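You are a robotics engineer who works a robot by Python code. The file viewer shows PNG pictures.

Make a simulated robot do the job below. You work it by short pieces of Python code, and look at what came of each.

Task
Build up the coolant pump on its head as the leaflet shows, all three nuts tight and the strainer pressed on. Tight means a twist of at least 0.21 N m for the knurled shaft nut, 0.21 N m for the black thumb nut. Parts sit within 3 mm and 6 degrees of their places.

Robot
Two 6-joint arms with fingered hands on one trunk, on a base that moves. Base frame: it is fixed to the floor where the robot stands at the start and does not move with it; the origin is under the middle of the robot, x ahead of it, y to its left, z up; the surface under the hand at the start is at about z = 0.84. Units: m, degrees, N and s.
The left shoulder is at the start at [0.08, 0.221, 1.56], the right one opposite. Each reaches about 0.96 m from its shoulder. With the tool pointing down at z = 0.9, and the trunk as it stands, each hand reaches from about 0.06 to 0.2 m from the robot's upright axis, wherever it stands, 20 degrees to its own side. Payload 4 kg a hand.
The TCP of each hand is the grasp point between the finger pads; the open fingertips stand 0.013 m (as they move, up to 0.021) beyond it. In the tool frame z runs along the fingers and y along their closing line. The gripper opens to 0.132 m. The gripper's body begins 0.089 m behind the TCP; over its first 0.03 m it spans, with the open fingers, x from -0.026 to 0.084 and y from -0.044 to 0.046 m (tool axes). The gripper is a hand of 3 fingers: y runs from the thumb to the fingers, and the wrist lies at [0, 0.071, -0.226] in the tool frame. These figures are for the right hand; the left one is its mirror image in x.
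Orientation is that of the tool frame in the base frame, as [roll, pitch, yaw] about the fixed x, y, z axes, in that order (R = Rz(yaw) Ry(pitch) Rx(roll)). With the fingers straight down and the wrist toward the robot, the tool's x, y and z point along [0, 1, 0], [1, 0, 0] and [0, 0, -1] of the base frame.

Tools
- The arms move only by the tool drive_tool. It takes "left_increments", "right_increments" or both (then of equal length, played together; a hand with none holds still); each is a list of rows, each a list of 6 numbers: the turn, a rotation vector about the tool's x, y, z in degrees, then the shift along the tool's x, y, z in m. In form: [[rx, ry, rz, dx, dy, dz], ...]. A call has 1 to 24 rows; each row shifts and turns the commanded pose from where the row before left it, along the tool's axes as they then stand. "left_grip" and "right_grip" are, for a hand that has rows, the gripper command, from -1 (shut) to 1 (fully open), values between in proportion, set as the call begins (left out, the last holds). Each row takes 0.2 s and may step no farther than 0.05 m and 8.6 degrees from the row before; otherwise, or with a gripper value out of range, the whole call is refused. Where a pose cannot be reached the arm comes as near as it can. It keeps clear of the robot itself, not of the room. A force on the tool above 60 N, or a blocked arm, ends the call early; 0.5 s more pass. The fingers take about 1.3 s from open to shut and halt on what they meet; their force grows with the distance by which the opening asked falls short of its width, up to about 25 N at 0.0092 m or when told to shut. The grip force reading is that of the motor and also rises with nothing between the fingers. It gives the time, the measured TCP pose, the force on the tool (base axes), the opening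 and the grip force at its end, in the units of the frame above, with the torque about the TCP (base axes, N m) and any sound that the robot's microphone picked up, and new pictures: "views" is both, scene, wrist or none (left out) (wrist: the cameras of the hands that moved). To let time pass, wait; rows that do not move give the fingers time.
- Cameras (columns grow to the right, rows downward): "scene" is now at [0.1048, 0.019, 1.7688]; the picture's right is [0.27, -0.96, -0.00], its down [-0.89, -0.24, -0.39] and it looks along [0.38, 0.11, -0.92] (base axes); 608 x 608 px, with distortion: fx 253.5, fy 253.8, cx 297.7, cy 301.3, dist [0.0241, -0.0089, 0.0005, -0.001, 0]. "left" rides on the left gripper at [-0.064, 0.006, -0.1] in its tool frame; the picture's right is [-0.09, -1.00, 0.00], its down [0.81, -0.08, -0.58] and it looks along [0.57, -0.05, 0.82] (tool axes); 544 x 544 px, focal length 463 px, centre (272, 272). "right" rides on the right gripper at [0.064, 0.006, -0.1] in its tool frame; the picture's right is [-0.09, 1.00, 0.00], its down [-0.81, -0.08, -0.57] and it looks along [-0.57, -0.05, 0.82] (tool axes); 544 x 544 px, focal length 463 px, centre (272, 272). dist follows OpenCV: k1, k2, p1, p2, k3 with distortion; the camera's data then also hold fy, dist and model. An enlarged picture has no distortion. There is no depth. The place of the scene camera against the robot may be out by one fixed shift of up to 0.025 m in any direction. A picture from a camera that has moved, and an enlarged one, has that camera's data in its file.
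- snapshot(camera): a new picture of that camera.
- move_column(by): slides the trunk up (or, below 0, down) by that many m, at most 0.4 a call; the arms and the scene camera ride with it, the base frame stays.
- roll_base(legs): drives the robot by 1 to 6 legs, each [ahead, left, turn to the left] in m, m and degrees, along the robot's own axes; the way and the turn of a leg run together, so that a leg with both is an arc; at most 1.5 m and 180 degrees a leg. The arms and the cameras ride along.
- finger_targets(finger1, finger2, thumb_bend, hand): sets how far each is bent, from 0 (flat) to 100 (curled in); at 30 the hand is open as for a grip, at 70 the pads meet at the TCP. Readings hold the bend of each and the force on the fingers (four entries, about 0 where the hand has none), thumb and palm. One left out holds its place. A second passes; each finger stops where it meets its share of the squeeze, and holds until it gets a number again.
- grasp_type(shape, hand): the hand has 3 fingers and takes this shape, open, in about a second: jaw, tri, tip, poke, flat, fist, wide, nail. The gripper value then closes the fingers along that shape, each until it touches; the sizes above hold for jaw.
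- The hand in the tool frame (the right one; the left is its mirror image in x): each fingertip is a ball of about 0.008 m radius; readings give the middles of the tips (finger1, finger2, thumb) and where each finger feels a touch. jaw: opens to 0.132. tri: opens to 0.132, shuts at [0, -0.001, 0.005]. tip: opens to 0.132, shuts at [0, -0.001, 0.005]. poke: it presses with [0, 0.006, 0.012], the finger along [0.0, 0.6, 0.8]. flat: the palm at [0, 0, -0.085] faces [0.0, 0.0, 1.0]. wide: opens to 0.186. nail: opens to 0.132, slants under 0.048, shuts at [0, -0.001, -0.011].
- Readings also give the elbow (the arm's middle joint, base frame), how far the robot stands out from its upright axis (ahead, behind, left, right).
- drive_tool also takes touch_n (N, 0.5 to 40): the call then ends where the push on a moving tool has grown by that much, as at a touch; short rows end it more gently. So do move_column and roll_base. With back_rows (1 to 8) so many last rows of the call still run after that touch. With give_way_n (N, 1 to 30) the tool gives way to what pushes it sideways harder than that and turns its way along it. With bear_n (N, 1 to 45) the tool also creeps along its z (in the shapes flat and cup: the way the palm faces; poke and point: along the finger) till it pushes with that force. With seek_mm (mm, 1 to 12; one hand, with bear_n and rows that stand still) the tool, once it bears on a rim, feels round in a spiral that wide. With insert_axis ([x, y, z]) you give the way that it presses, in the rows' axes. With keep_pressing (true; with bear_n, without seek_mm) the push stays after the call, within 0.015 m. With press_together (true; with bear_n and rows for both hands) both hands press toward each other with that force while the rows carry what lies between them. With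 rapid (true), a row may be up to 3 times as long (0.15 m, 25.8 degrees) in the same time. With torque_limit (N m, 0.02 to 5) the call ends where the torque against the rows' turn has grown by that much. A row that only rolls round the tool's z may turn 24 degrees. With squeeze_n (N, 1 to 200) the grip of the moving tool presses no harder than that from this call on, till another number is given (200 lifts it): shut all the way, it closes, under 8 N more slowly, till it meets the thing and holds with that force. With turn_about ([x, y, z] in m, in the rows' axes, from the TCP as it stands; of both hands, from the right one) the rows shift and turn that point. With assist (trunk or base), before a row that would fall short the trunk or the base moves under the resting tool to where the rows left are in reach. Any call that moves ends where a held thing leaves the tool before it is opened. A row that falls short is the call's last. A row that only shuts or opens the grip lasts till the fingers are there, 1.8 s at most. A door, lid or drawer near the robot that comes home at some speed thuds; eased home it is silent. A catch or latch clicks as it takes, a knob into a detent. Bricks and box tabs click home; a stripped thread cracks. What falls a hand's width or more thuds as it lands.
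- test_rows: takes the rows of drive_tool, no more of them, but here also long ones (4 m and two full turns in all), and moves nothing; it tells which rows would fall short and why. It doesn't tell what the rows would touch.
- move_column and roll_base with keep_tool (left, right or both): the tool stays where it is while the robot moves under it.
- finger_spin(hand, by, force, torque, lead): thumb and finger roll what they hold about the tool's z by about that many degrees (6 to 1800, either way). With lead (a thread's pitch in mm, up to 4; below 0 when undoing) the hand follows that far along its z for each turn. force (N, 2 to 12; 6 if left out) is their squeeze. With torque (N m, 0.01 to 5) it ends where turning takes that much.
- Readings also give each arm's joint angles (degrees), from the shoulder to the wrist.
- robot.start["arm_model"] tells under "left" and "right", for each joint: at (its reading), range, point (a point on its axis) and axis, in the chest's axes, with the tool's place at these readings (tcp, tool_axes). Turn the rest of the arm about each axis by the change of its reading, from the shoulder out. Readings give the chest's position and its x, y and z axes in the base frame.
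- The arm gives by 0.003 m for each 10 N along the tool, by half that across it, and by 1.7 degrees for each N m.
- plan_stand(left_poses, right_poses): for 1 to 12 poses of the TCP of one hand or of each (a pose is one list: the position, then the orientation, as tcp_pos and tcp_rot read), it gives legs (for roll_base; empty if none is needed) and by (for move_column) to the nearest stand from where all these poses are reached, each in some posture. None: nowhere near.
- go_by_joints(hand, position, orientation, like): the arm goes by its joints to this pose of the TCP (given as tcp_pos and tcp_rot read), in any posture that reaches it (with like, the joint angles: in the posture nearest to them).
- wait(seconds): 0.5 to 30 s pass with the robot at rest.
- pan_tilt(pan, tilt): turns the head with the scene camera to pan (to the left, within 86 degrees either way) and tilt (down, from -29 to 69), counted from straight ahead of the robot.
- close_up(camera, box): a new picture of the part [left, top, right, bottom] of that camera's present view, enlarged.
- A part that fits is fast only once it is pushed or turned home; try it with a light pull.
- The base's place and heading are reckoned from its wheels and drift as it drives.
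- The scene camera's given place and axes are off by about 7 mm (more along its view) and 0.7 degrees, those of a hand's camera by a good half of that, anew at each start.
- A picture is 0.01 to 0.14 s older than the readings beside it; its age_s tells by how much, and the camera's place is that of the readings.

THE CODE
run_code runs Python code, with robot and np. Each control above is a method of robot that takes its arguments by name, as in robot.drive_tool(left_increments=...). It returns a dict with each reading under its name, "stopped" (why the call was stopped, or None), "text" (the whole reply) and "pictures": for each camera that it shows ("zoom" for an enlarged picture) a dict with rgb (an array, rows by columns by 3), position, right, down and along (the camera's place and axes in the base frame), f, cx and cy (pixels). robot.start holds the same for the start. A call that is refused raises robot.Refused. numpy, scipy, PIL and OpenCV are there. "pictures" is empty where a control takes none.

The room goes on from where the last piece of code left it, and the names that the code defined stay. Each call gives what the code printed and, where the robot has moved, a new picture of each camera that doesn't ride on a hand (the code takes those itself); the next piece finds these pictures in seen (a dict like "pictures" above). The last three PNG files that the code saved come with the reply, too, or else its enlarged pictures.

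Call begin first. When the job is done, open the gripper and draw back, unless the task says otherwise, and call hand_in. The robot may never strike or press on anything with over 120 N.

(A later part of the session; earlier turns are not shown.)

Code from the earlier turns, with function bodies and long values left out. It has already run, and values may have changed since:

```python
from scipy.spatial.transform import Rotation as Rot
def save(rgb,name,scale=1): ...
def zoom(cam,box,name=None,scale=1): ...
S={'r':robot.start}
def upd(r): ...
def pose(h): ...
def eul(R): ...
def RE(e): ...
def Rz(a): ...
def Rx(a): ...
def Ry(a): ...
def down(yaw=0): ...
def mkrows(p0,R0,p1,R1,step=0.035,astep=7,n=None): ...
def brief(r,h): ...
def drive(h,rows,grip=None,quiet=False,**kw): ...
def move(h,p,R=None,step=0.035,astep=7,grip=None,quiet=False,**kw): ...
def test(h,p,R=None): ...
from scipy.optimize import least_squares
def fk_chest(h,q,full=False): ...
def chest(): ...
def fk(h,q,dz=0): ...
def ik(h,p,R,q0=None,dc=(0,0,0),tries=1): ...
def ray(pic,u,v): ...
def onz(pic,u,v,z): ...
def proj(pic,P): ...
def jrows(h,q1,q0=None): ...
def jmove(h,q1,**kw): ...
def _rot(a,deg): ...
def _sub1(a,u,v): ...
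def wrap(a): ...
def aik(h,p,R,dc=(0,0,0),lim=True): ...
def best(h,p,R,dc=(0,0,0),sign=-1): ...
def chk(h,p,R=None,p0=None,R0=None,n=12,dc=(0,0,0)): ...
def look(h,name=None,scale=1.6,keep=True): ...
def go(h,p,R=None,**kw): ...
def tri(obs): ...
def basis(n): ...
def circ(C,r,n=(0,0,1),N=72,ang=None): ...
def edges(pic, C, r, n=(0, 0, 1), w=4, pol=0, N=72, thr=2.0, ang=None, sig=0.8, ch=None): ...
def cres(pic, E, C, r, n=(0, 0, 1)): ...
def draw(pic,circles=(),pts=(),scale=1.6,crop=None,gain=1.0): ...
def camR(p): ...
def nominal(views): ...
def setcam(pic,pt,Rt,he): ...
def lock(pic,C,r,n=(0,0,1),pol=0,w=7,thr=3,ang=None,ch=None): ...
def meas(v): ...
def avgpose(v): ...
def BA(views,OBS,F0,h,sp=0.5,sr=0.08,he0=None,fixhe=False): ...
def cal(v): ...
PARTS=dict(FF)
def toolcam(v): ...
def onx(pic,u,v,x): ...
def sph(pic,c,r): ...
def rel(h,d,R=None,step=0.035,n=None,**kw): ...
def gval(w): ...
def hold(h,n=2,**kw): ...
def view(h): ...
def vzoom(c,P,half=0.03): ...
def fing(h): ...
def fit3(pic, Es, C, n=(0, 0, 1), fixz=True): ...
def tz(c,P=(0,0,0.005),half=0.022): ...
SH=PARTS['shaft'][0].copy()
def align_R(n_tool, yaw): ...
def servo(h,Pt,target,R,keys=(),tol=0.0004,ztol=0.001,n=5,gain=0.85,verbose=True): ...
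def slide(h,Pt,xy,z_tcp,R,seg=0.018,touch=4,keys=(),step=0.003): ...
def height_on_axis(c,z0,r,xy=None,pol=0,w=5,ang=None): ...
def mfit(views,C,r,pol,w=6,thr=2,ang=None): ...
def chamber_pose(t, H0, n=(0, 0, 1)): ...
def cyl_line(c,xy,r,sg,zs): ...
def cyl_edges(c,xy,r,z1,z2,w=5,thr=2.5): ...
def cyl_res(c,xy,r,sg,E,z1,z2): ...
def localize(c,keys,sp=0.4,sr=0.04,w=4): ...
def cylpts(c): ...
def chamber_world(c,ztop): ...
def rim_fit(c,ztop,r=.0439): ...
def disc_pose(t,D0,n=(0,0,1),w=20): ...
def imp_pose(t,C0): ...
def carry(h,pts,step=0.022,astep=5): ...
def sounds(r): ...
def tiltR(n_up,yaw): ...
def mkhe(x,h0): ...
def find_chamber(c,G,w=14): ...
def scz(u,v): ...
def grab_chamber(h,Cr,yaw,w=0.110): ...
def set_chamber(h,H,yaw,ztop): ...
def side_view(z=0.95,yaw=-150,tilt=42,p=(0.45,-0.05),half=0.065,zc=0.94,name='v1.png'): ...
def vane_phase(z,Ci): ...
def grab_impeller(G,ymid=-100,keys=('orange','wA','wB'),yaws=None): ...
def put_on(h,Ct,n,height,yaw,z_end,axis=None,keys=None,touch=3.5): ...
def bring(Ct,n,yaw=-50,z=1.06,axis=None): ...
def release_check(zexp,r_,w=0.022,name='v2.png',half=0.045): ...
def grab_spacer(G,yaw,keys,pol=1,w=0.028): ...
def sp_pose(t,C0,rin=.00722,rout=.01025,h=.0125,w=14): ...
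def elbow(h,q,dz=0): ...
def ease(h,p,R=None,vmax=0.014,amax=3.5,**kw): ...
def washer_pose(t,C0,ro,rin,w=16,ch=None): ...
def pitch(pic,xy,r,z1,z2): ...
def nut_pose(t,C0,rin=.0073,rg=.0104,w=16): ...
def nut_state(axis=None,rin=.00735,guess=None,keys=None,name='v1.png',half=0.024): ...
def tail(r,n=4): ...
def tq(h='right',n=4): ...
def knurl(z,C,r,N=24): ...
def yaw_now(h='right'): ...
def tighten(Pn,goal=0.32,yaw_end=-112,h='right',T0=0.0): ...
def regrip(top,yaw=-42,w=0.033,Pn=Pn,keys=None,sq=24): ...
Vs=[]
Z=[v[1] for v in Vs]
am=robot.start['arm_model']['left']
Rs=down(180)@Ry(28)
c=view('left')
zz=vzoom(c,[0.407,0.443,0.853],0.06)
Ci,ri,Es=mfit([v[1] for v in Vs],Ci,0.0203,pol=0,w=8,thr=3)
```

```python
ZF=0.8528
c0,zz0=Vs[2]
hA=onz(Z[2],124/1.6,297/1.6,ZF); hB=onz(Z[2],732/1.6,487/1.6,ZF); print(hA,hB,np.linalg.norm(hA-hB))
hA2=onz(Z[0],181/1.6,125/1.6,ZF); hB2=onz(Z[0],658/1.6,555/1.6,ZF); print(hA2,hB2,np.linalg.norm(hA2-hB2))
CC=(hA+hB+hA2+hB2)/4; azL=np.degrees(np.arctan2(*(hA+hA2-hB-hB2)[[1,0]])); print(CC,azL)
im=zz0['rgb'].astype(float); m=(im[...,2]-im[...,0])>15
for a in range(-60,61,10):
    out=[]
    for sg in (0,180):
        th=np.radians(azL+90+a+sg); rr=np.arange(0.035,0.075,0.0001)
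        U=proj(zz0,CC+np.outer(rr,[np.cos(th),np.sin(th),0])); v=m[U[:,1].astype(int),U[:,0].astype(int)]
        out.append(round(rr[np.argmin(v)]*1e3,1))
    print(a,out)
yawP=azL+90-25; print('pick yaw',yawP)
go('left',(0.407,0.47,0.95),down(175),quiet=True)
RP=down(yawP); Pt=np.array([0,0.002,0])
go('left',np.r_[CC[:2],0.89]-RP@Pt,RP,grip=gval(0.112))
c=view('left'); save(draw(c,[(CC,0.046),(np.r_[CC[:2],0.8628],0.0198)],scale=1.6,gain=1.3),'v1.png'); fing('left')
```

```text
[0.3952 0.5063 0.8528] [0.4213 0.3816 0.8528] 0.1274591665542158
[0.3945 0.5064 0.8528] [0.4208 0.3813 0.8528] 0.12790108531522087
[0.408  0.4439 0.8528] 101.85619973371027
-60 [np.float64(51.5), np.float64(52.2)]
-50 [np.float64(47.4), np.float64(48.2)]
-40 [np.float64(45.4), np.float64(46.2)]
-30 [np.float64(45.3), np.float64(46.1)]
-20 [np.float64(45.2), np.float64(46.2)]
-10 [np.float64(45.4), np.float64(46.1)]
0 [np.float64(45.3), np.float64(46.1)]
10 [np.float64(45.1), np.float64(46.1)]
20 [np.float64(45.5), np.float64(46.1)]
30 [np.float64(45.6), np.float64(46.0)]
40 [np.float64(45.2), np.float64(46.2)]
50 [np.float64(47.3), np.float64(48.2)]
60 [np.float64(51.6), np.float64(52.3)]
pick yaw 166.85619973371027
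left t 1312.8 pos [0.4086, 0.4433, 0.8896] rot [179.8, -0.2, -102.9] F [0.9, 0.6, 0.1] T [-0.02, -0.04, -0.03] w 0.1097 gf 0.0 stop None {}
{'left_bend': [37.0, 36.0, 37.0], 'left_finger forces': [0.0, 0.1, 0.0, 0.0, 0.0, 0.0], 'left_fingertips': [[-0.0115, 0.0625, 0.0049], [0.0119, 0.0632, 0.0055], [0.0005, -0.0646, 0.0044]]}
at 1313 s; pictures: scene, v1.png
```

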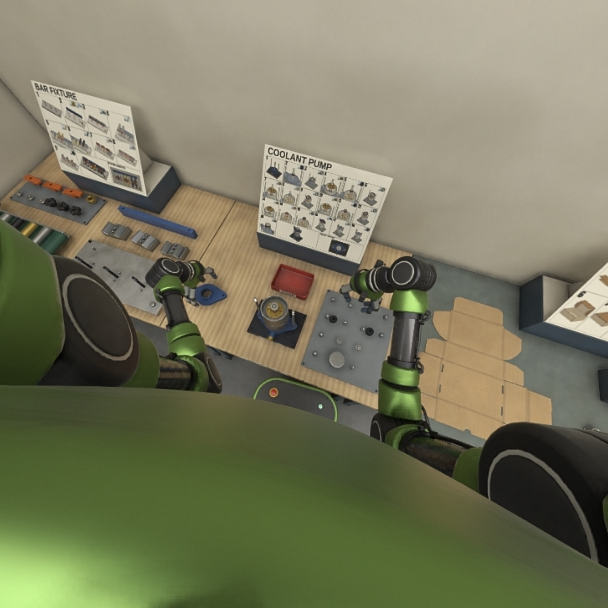

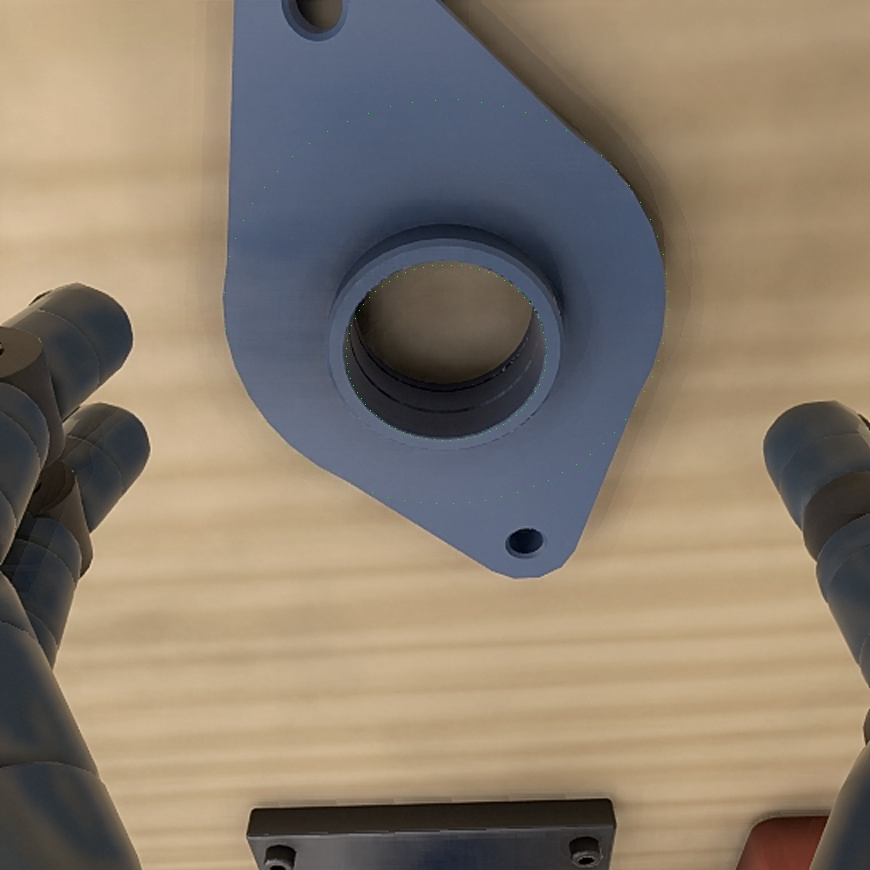

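```python
c=servo('left',Pt,np.r_[CC[:2],0.866],RP,(),tol=0.0006,n=3)
r=rel('left',[0,0,-0.016],step=0.001,touch_n=3); fing('left')
c=view('left'); print(c['P'])
save(draw(c,[(CC,0.046)],scale=1.6,gain=1.3),'v1.png')
```

```text
err mm [  0.93  -0.31 -22.84] ang 0.42 [] [0. 0. 0.]
 err mm [-0.21 -0.2  -0.26] ang 0.45 [] [0. 0. 0.]
left t 1319.2 pos [0.411, 0.4435, 0.8525] rot [-179.8, 0.0, -103.4] F [0.9, -0.3, 2.4] T [0.02, 0.17, 0.02] w 0.1097 gf 0.1 stop None {}
{'left_bend': [37.0, 36.0, 37.0], 'left_finger forces': [0.3, 2.6, 0.0, 0.0, 0.0, 0.1], 'left_fingertips': [[-0.0115, 0.0625, 0.0049], [0.0124, 0.0637, 0.005], [0.0005, -0.0646, 0.0044]], 'left_touch': [[-0.012, 0.0685, 0.0128], [0.011, 0.0678, 0.0129], None]}
[0.4117 0.4443 0.8532]
at 1320 s; pictures: scene, v1.png
```

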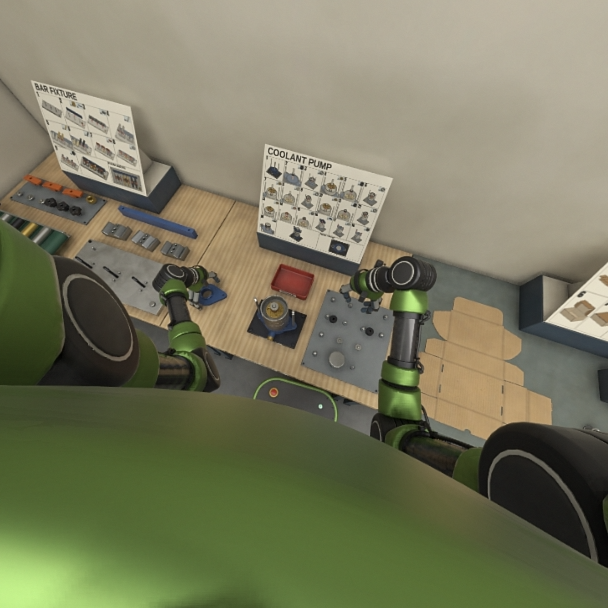

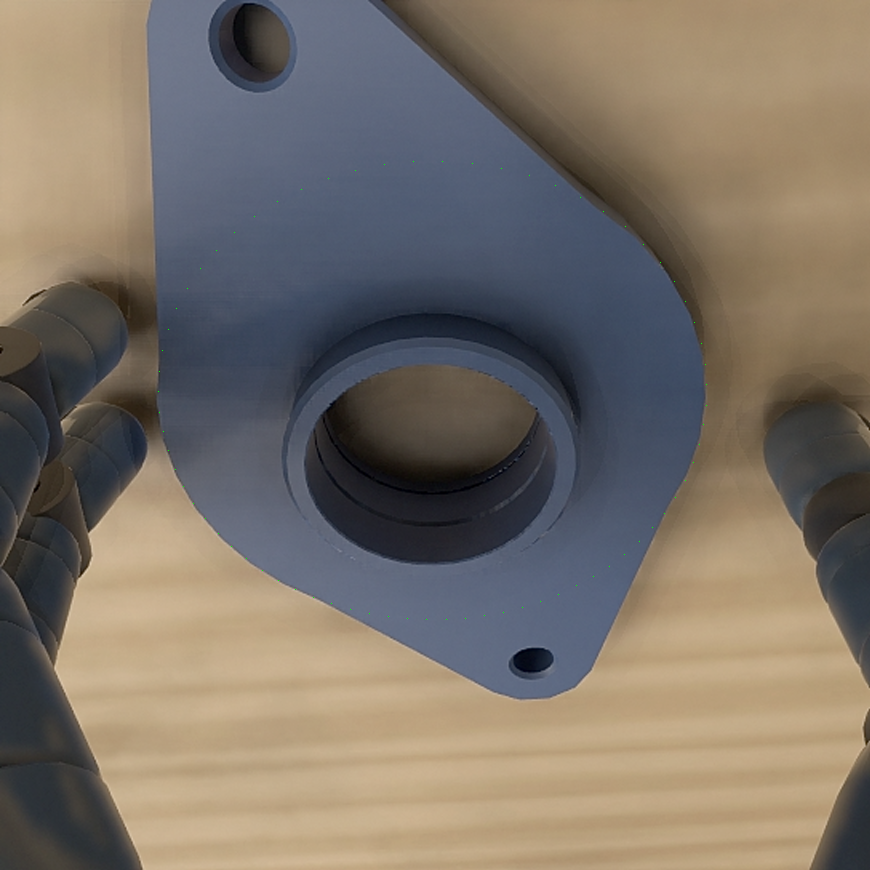

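```python
c=servo('left',np.array([0,0.0005,0]),np.r_[CC[:2],0.8543],RP,(),tol=0.0007,ztol=0.0006,n=2)
F0=tq('left',3); print(F0)
r=hold('left',2,grip=-1,squeeze_n=6); fing('left')
r=hold('left',3,grip=-1,squeeze_n=22); fing('left')
ta=toolcam(view('left'))
r=ease('left',pose('left')[0]+[0,0,0.012],vmax=0.002); brief(r,'left'); fing('left')
print(tq('left',4))
c=view('left'); tb=toolcam(c)
save(np.hstack([ta['rgb'],tb['rgb']]),'v1.png')
```

```text
err mm [-2.85 -1.17  1.65] ang 0.36 [] [0. 0. 0.]
 err mm [1.   1.2  1.48] ang 0.29 [] [0. 0. 0.]
 err mm [-0.93 -0.23  1.03] ang 0.44 [] [0. 0. 0.]
(array([-0.0033,  0.0067, -0.0133]), array([0.1333, 0.1   , 0.1667]), array([0.0125, 0.0094, 0.0249]))
left t 1326.0 pos [0.4088, 0.4438, 0.8541] rot [-180.0, 0.2, -103.0] F [-0.4, 0.8, 1.8] T [0.04, 0.2, 0.05] w 0.086 gf 6.0 stop None {}
{'left_bend': [43.0, 43.0, 45.0], 'left_finger forces': [4.3, 3.7, 0.0, 0.0, 5.8, 0.0], 'left_fingertips': [[-0.012, 0.0529, 0.0057], [0.0123, 0.0525, 0.0058], [-0.0002, -0.0497, 0.0038]], 'left_touch': [[-0.0101, 0.0517, 0.0083], [0.0115, 0.0488, 0.0073], [0.0003, -0.0439, 0.0038]]}
left t 1326.7 pos [0.4091, 0.4438, 0.8539] rot [179.9, 0.2, -103.0] F [-0.5, -0.3, 1.7] T [0.02, 0.25, 0.0] w 0.0831 gf 21.9 stop None {}
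{'left_bend': [43.0, 43.0, 47.0], 'left_finger forces': [12.2, 12.1, 0.0, 0.0, 21.6, 0.0], 'left_fingertips': [[-0.012, 0.0529, 0.0057], [0.0122, 0.0518, 0.0054], [-0.0004, -0.0492, 0.0039]], 'left_touch': [[-0.0108, 0.0472, 0.0064], [0.011, 0.048, 0.0048], [0.0007, -0.0427, 0.0038]]}
left t 1329.5 pos [0.4091, 0.4434, 0.8667] rot [-179.7, 0.2, -103.0] F [0.9, -0.7, -6.7] T [-0.01, 0.03, -0.02] w 0.0831 gf 21.7 stop None {}
{'left_bend': [43.0, 43.0, 47.0], 'left_finger forces': [11.0, 11.0, 0.0, 0.0, 21.9, 0.0], 'left_fingertips': [[-0.0127, 0.0524, 0.0044], [0.0122, 0.0518, 0.0054], [-0.0004, -0.0492, 0.0039]], 'left_touch': [[-0.0117, 0.0468, 0.0039], [0.011, 0.0467, 0.0045], [0.0, -0.0435, 0.0037]]}
(array([-0.0075,  0.0075,  0.    ]), array([-0.15 ,  0.325, -6.375]), array([0.0432, 0.013 , 0.0071]))
at 1332 s; pictures: scene, v1.png
```

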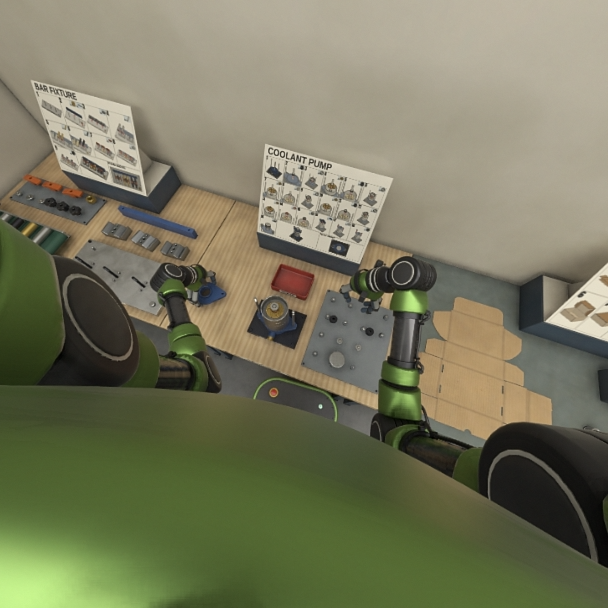

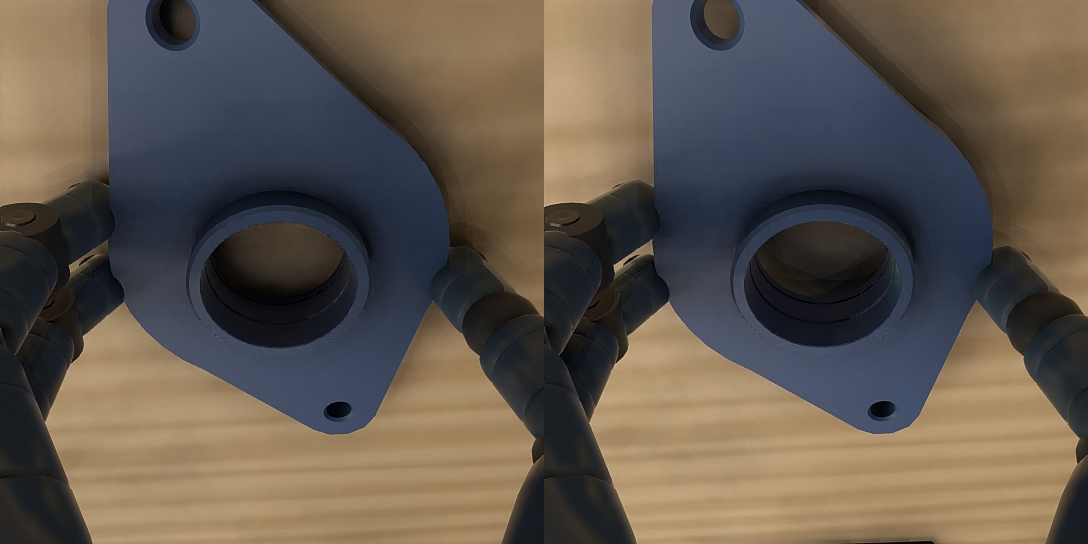

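```python
HS=0.0640
def cover_model(x):
    Q=Rot.from_rotvec(np.radians([x[3],x[4],0])).as_matrix(); n=Q@[0,0,1]; a=Q@np.array([np.cos(np.radians(x[5])),np.sin(np.radians(x[5])),0]); C=np.array(x[:3])*1e-3
    return C,n,a
def cover_circles(x,hc=0.0100):
    C,n,a=cover_model(x)
    return [(C+HS*a,0.0055,n),(C-HS*a,0.0055,n),(C-hc*n,0.0198,n),(C,0.0458,n)]
def cover_pose(t,x0,ws=(6,3,2)):
    x=np.array(x0,float)
    for w in ws:
        cs=cover_circles(x); Es=[]
        for i,(C,r,n) in enumerate(cs):
            if i<2: E=edges(t,C,r,n,w=min(w,3 if i==0 else 1.5) if w<5 else w/2,pol=1,N=36,thr=1.0)
            elif i==2: E=edges(t,C,r,n,w=w,pol=1,thr=2)
            else:
                E=edges(t,C,r,n,w=w,pol=0,thr=4,N=120,ch=(-1,0,1))
                if len(E):
                    X=np.array([onplane(t,e,C,n) for e in E]); a=cover_model(x)[2]; E=E[np.abs((X-C)@a)<0.026]
            Es.append(E)
        def res(y):
            cs=cover_circles(y[:6],y[6]*1e-3); rr=[y[7],y[7],y[8],y[9]]
            return np.concatenate([cres(t,E,C,r+d*1e-3,n) for E,(C,r,n),d in zip(Es,cs,rr) if len(E)]+[[(y[6]-10)*3,y[7]*3,y[8]*5,y[9]*5]])
        s=least_squares(res,np.r_[x,10,0,0,0],loss='cauchy',f_scale=0.6); x=s.x[:6]
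    return x,s.x[6:].round(2),[len(E) for E in Es],float(np.median(np.abs(s.fun)))
def onplane(t,e,C,n):
    o,d=ray(t,*e); return o+d*((C-o)@n)/(d@n)
a0=RP.T@np.array([np.cos(np.radians(azL)),np.sin(np.radians(azL)),0]); print(a0)
# first guess from the hole centres
A0=onplane(tb,(174,20),np.array([0,0,0.0015]),np.array([0,0,1.])); B0=onplane(tb,(338,411),np.array([0,0,0.0015]),np.array([0,0,1.])); print(A0,B0,np.linalg.norm(A0-B0))
x0=np.r_[(A0+B0)/2*1e3,0,0,np.degrees(np.arctan2(*(A0-B0)[[1,0]]))]
for t_ in (ta,tb):
    out=cover_pose(t_,x0); print(out[0].round(2),out[1:])
r=hold('left',2,grip=-1,squeeze_n=25)
for k in range(3):
    upd(robot.wait(seconds=4))
    t_=toolcam(view('left')); out=cover_pose(t_,out[0]); print(out[0].round(2),out[1:])
xC=out[0]
save(draw(t_,cover_circles(xC),scale=2,gain=1.5),'v1.png'); fing('left')
```

```text
[-0.9063  0.4226  0.    ]
[-0.0581  0.0283  0.0015] [ 0.0585 -0.0252  0.0015] 0.12828207466188402
[  0.22   1.56   1.38   0.38   0.36 155.04] (array([10.13, -0.04,  0.29,  0.2 ]), [25, 28, 65, 33], 0.2547751444704041)
[  0.2    1.5    1.67   0.35   0.39 155.03] (array([10.1 , -0.04,  0.3 ,  0.13]), [24, 30, 69, 34], 0.1918999083285534)
left t 1332.5 pos [0.409, 0.4435, 0.8666] rot [-179.7, 0.2, -103.0] F [-0.4, 0.5, -6.4] T [-0.05, -0.01, -0.01] w 0.0833 gf 24.3 stop None {}
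[  0.25   1.44   1.78   0.41   0.45 155.01] (array([10.22, -0.05,  0.26,  0.24]), [24, 29, 67, 34], 0.2101637438715382)
[  0.24   1.44   1.75   0.41   0.44 155.01] (array([10.2 , -0.04,  0.27,  0.23]), [24, 29, 68, 34], 0.19946010817179496)
[  0.25   1.44   1.8    0.41   0.47 155.01] (array([10.22, -0.04,  0.26,  0.24]), [24, 29, 67, 34], 0.20442546814019602)
{'left_bend': [43.0, 43.0, 46.0], 'left_finger forces': [12.9, 12.8, 0.0, 0.0, 25.3, 0.0], 'left_fingertips': [[-0.0127, 0.0524, 0.0044], [0.0122, 0.0518, 0.0054], [-0.0004, -0.0492, 0.0039]], 'left_touch': [[-0.0111, 0.0475, 0.0045], [0.0109, 0.0468, 0.0047], [-0.0004, -0.0431, 0.0042]]}
at 1346 s; pictures: scene, v1.png
```

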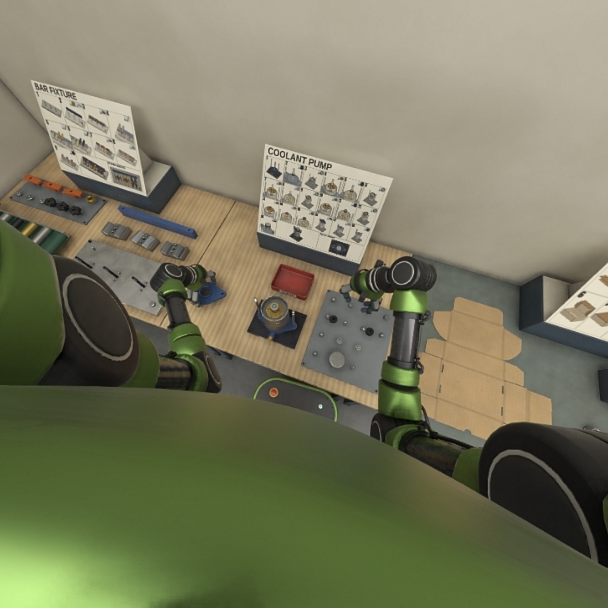

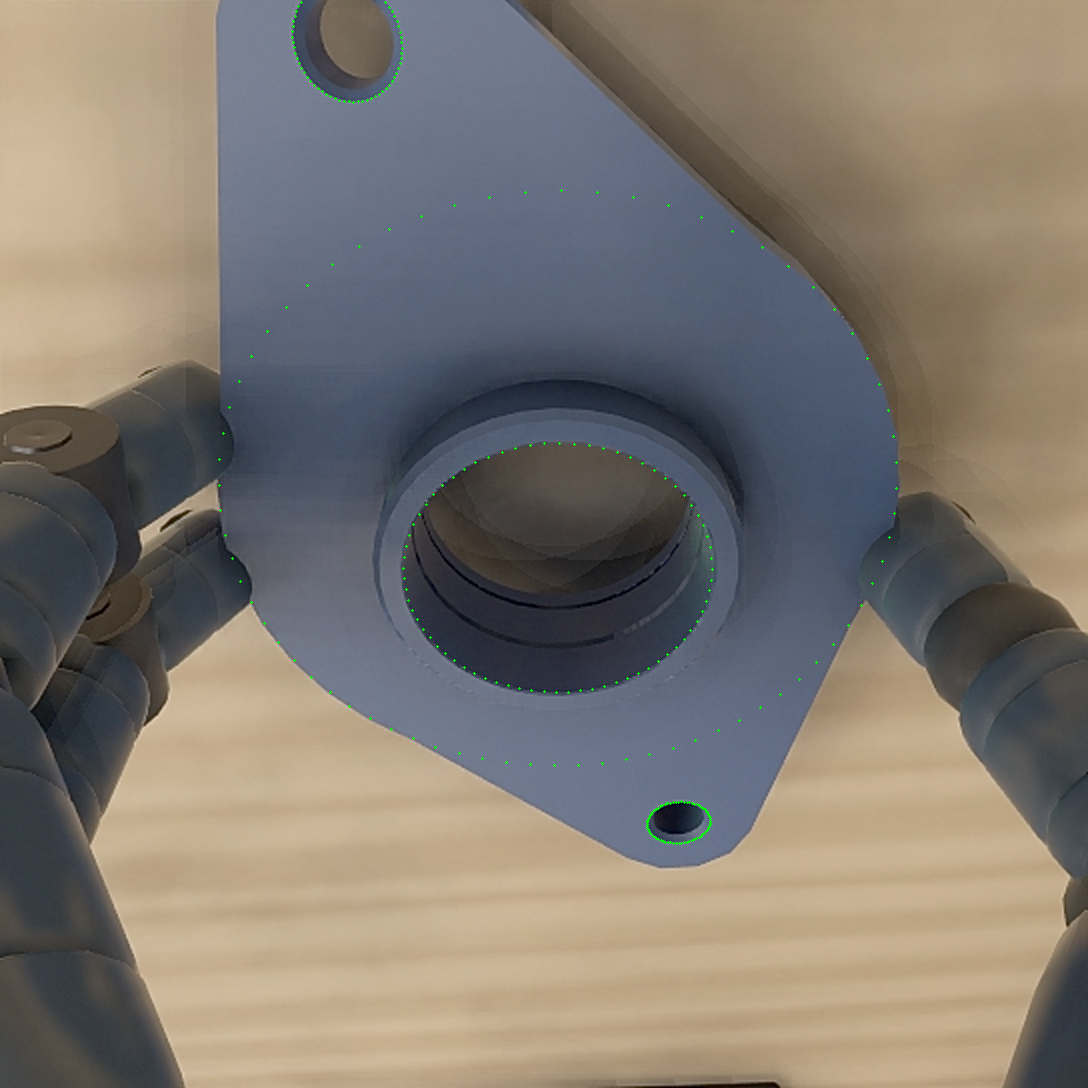

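```python
azR=np.degrees(np.arctan2(*(PARTS['rodL'][0]-PARTS['rodR'][0])[[1,0]])); RC=(PARTS['rodL'][0]+PARTS['rodR'][0])/2; print(azR,RC,np.linalg.norm(PARTS['rodL'][0]-PARTS['rodR'][0]))
def cover_R(x):
    C,n,a=cover_model(x); aw=np.array([np.cos(np.radians(azR)),np.sin(np.radians(azR)),0]); nw=np.array([0,0,-1.])
    return np.c_[aw,np.cross(nw,aw),nw]@np.c_[a,np.cross(n,a),n].T
RG=cover_R(xC); print(np.degrees(np.arctan2(RG[1,1],RG[0,1])),chk('left',(0.3675,0.1438,1.065),RG))
def cchk():
    global xC
    t_=toolcam(view('left')); out=cover_pose(t_,xC); print(pose('left')[0],out[0].round(2),out[2]); 
    if abs(out[0][2]-1.8)>1.2: raise RuntimeError('cover moved')
    xC=out[0]
ease('left',(0.385,0.345,0.875),RG,vmax=0.008,amax=2); cchk()
ease('left',(0.385,0.345,0.96),RG,vmax=0.007); cchk()
ease('left',(0.385,0.345,1.068),RG,vmax=0.008); cchk()
```

```text
85.26130452635341 [0.3675 0.1438 1.0358] 0.1280422197775512
150.26916634721076 (np.float64(9.8), np.float64(5.9), array([-11., -21.,   0., 133.,  12., -75., 162.]))
[0.3858 0.3455 0.8754] [  0.27   1.47   1.97   0.53   0.63 154.98] [25, 31, 62, 36]
[0.3829 0.3456 0.961 ] [  0.17   1.33   1.5    0.29   0.2  155.13] [24, 34, 54, 34]
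[0.3848 0.3441 1.0656] [  0.17   1.33   1.54   0.04   0.24 155.14] [24, 35, 60, 36]
at 1361 s; pictures: scene
```

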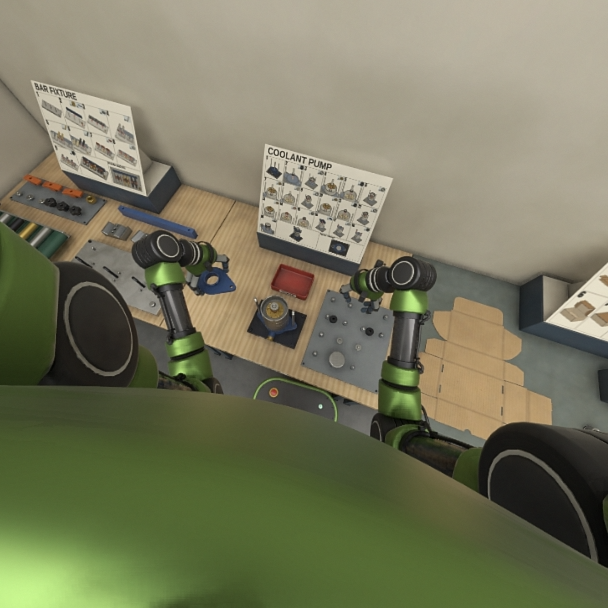

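```python
xC=np.array([0.22,1.42,1.7,0.35,0.4,155.04]); RG=cover_R(xC); Ct,nC,aC=cover_model(xC)
pT=np.r_[RC[:2],1.066]-RG@Ct
ease('left',(0.377,0.25,1.069),RG,vmax=0.009)
ease('left',pT,RG,vmax=0.009); cchk()
c=view('left'); save(draw(c,[PARTS['rodL'],PARTS['rodR'],(np.r_[SH[:2],1.0212],0.014)],scale=2,gain=1.5),'v1.png')
print(S['r']['left_elbow'] if 'left_elbow' in S['r'] else S['r'].keys())
print(S['r']['right_elbow'] if 'right_elbow' in S['r'] else '')
for yw,tl in [(-150,42),(-110,42),(-170,42),(-90,42)]:
    Rs=down(yw)@Ry(-tl); cam=Rs@np.array([0.064,0.006,-0.1]); al=Rs@np.array([-0.57,-0.05,0.82])
    p=np.r_[SH[:2],1.035]-al*0.30-cam
    print(yw,tl,p.round(3),chk('right',p,Rs))
```

```text
[0.3691 0.1428 1.0682] [  0.17   1.65   1.99  -0.05   0.36 155.12] [24, 36, 72, 34]
[-0.0179, 0.2378, 1.1948]
[0.0945, -0.2216, 1.1828]
-150 42 [ 0.448 -0.014  1.072] (np.float64(-1.3), np.float64(4.8), array([ -6.,   1.,   0., 104.,  48., -78., 173.]))
-110 42 [0.531 0.075 1.072] (np.float64(16.0), np.float64(8.7), array([-17.,  37.,   0.,  52.,  55., -91., 143.]))
-170 42 [ 0.389 -0.032  1.072] (np.float64(-7.0), np.float64(353.8), array([  -6.,  -17.,    0.,  121.,   38.,  -64., -172.]))
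-90 42 [0.545 0.135 1.072] (-99, np.float64(13.8), None)
at 1369 s; pictures: scene, v1.png
```

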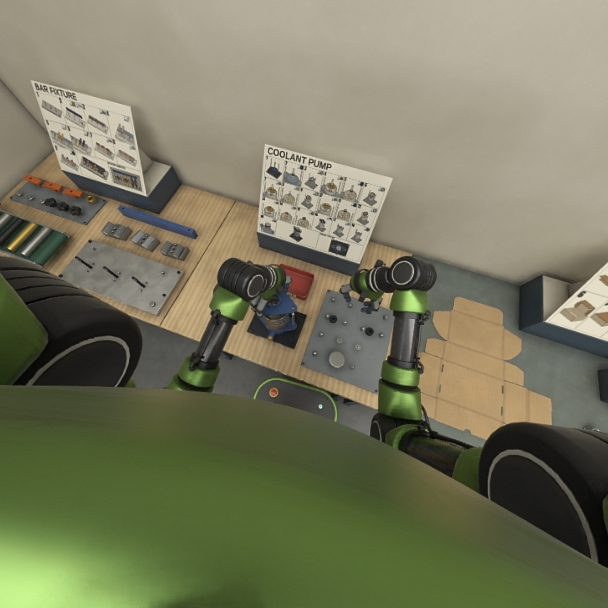

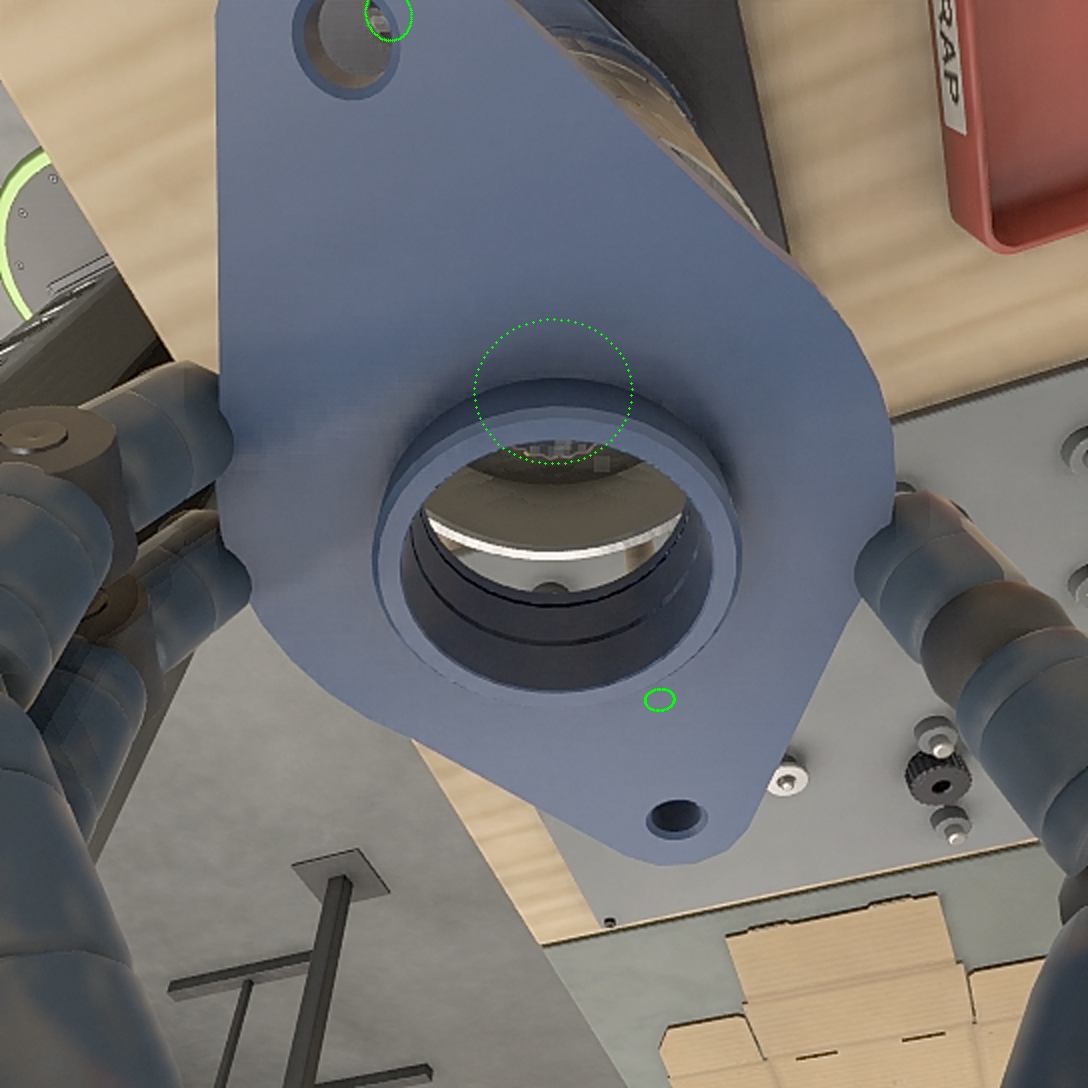

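```python
Rs=down(-145)@Ry(-42); ps=np.array([0.46,-0.055,1.035]); print(chk('right',ps,Rs))
go('right',ps,Rs,quiet=True)
c=servo('left',Ct,np.r_[RC[:2],1.0357+0.010+0.004],RG,(),tol=0.0005,n=5)
cr=localize(view('right'),['|rodL','|rodR']); print(cr['used'],cr['corr'])
zr=vzoom(cr,np.r_[RC[:2],1.035],0.085)
Cw=c['P']+c['R']@Ct; aw=c['R']@aC; nw=c['R']@nC
save(draw(zr,[PARTS['rodL'],PARTS['rodR'],(Cw+HS*aw,0.0055),(Cw-HS*aw,0.0055),(Cw-0.01*nw,0.02)],scale=2,gain=1.5),'v1.png')
zl=zoom('left',[110,0,240,130]); zl=dict(zl); zl.update({k:c[k] for k in('position','right','down','along','hand','P','R')})
save(draw(zl,[PARTS['rodL'],(Cw+HS*aw,0.0055),(Cw+HS*aw+0.009*nw,0.0044)],scale=1.6,gain=1.5),'v2.png')
print((Cw+HS*aw-PARTS['rodL'][0])*1e3,(Cw-HS*aw-PARTS['rodR'][0])*1e3)
```

```text
(np.float64(10.7), np.float64(3.9), array([ -0.,   4.,   0.,  94.,  53., -82., 161.]))
 err mm [ -0.86   0.12 -16.03] ang 0.21 [] [0. 0. 0.]
 err mm [0.89 0.63 0.49] ang 0.13 [] [0. 0. 0.]
 err mm [0.84 0.63 0.39] ang 0.14 [] [0. 0. 0.]
 err mm [-1.08 -1.11 -0.79] ang 0.18 [] [0. 0. 0.]
 err mm [ 1.61  0.38 -0.6 ] ang 0.13 [] [0. 0. 0.]
 err mm [-1.13  0.99 -1.  ] ang 0.15 [] [0. 0. 0.]
['|rodR'] [0.24 0.16 0.  ]
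[ 1.0497 -1.0031 14.9862] [ 1.2061 -0.9737 14.9149]
at 1379 s; pictures: scene, v1.png, v2.png
```

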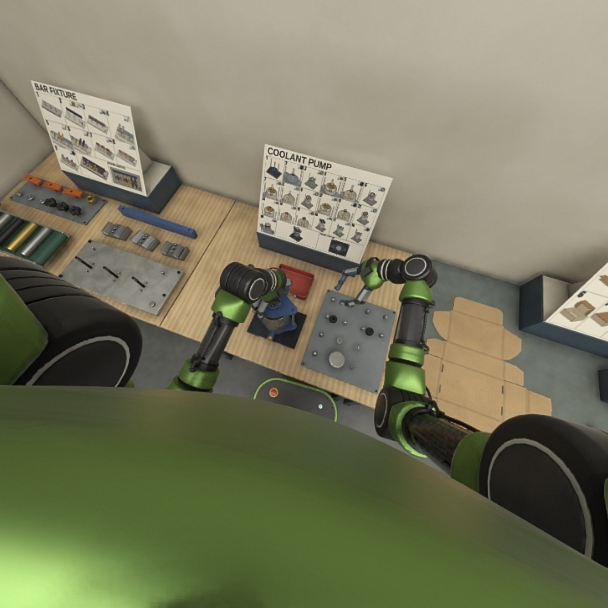

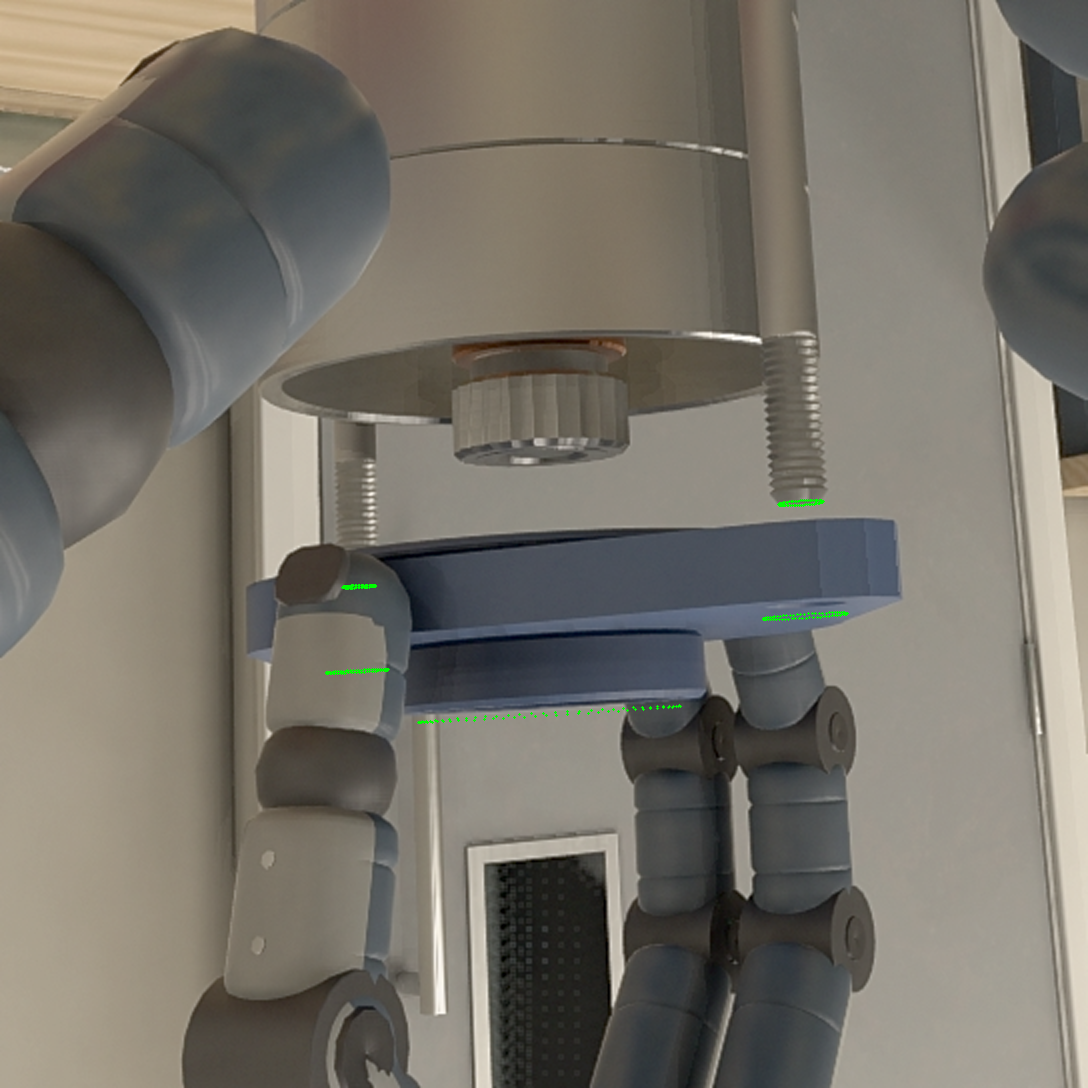

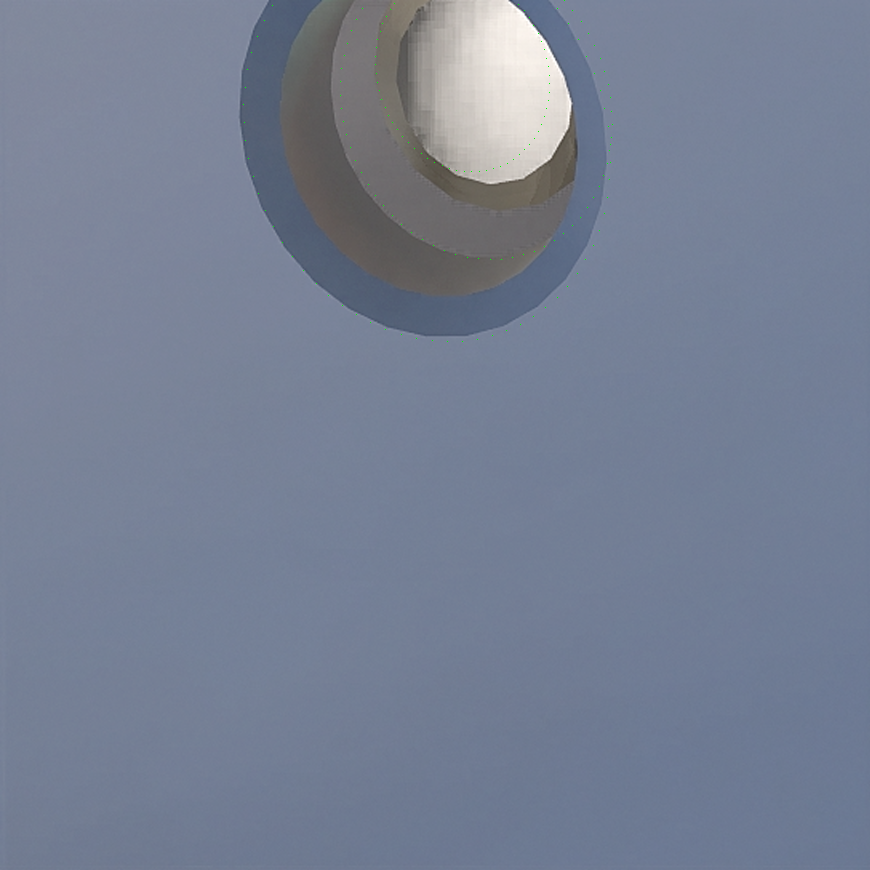

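```python
def hole_rod(zoff=0.0):
    c=view('left'); zl=dict(zoom('left',[110,0,240,130])); zl.update({k:c[k] for k in('position','right','down','along','hand','P','R')})
    Cw=c['P']+c['R']@Ct; aw=c['R']@aC; nw=c['R']@nC
    H,rh,Eh=lock(zl,Cw+HS*aw,0.0055,pol=1,w=8,thr=1)
    g=zl['rgb'].astype(float); m=((g.mean(2)>150)&(np.abs(g[...,2]-g[...,0])<22))
    Rr,rr,Er=lock(zl,PARTS['rodL'][0]+[0.0004,-0.0003,zoff],0.00295,pol=-1,w=22,thr=8)
    return c,zl,H,Rr,rr,Cw,aw
c,zl,H,Rr,rr,Cw,aw=hole_rod(0.001)
print(H,Rr,rr,((Rr-H)*1e3).round(2), np.degrees(np.arctan2(aw[1],aw[0])))
save(draw(zl,[(H,0.0055),(Rr,rr)],scale=1.6,gain=1.3),'v1.png')
u=np.array([807,604])/2; Hh=onplane(zr,u,PARTS['rodR'][0],np.r_[zr['along'][:2],0]); print('far hole vs rod (side view)',(Hh-PARTS['rodR'][0])*1e3)
```

```text
[0.3739 0.2067 1.0506] [0.3736 0.2067 1.0367] 0.0026803962538451864 [ -0.38  -0.04 -13.99] 85.32889934741307
far hole vs rod (side view) [ 0.1288  0.0812 13.2745]
at 1380 s; pictures: scene, v1.png
```

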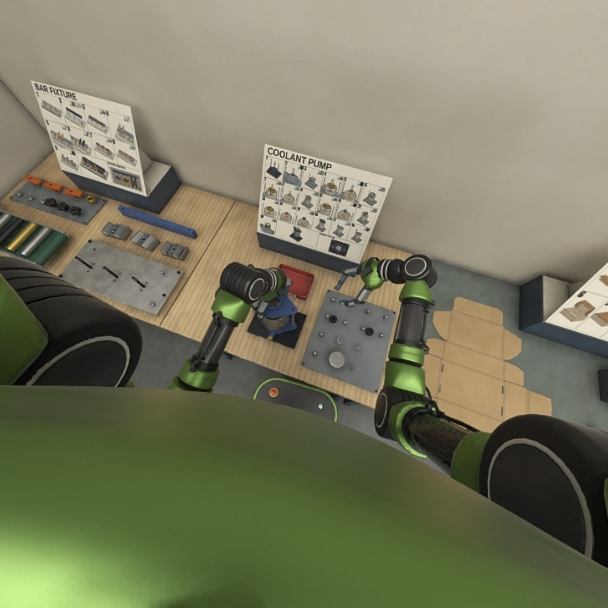

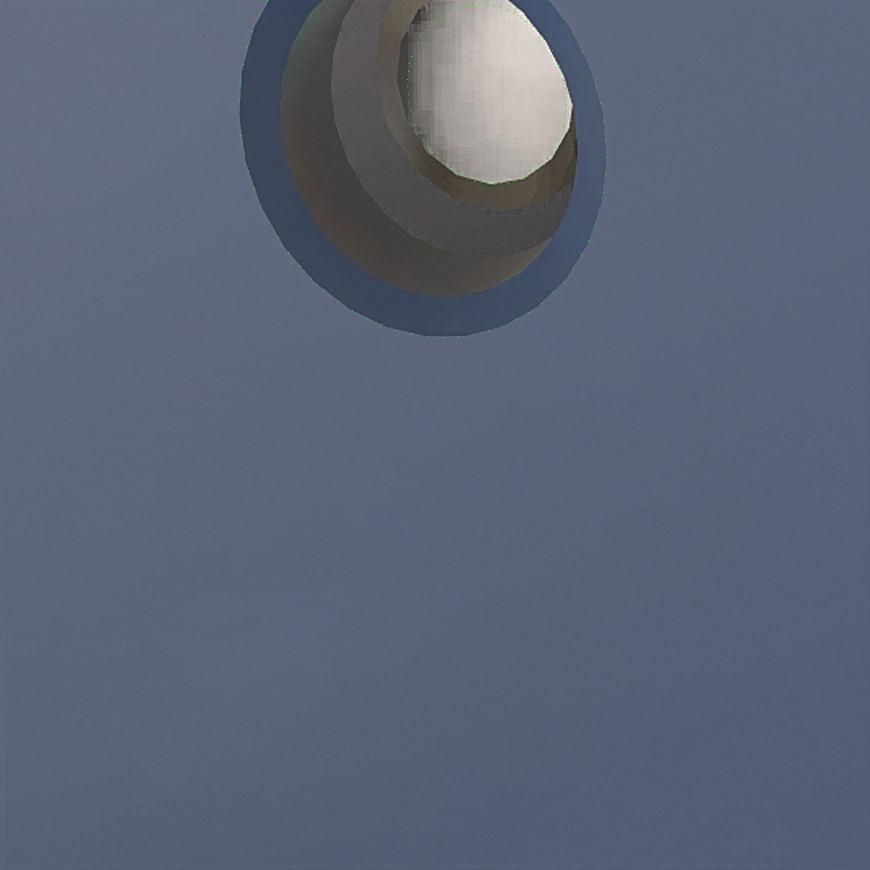

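```python
r=rel('left',[-0.0002,0,-0.010],step=0.001,touch_n=3); fing('left')
if not r['stopped']:
    c,zl,H,Rr,rr,Cw,aw=hole_rod(0.001); print(H,Rr,rr,None if Rr is None else ((Rr-H)*1e3).round(2))
    save(draw(zl,scale=1.2,gain=1.3),'v2.png')
zr=vzoom(cr,np.r_[RC[:2],1.035],0.085); save(draw(zr,scale=1.6,gain=1.5)[::-1,::-1],'v1.png')
```

```text
left t 1382.1 pos [0.3701, 0.1436, 1.0419] rot [179.8, 0.4, -119.7] F [-0.4, -0.2, -6.2] T [0.01, -0.02, -0.02] w 0.0833 gf 24.5 stop None {}
{'left_bend': [43.0, 43.0, 46.0], 'left_finger forces': [12.6, 12.7, 0.0, 0.1, 24.8, 0.0], 'left_fingertips': [[-0.0122, 0.0531, 0.0051], [0.0122, 0.0518, 0.0054], [-0.0004, -0.0492, 0.0039]], 'left_touch': [[-0.0106, 0.0473, 0.005], [0.0107, 0.0471, 0.0042], [-0.001, -0.0419, 0.0038]]}
[0.3738 0.2086 1.0404] [0.3733 0.2082 1.0367] 0.002949581539671473 [-0.47 -0.45 -3.77]
at 1383 s; pictures: scene, v2.png, v1.png
```

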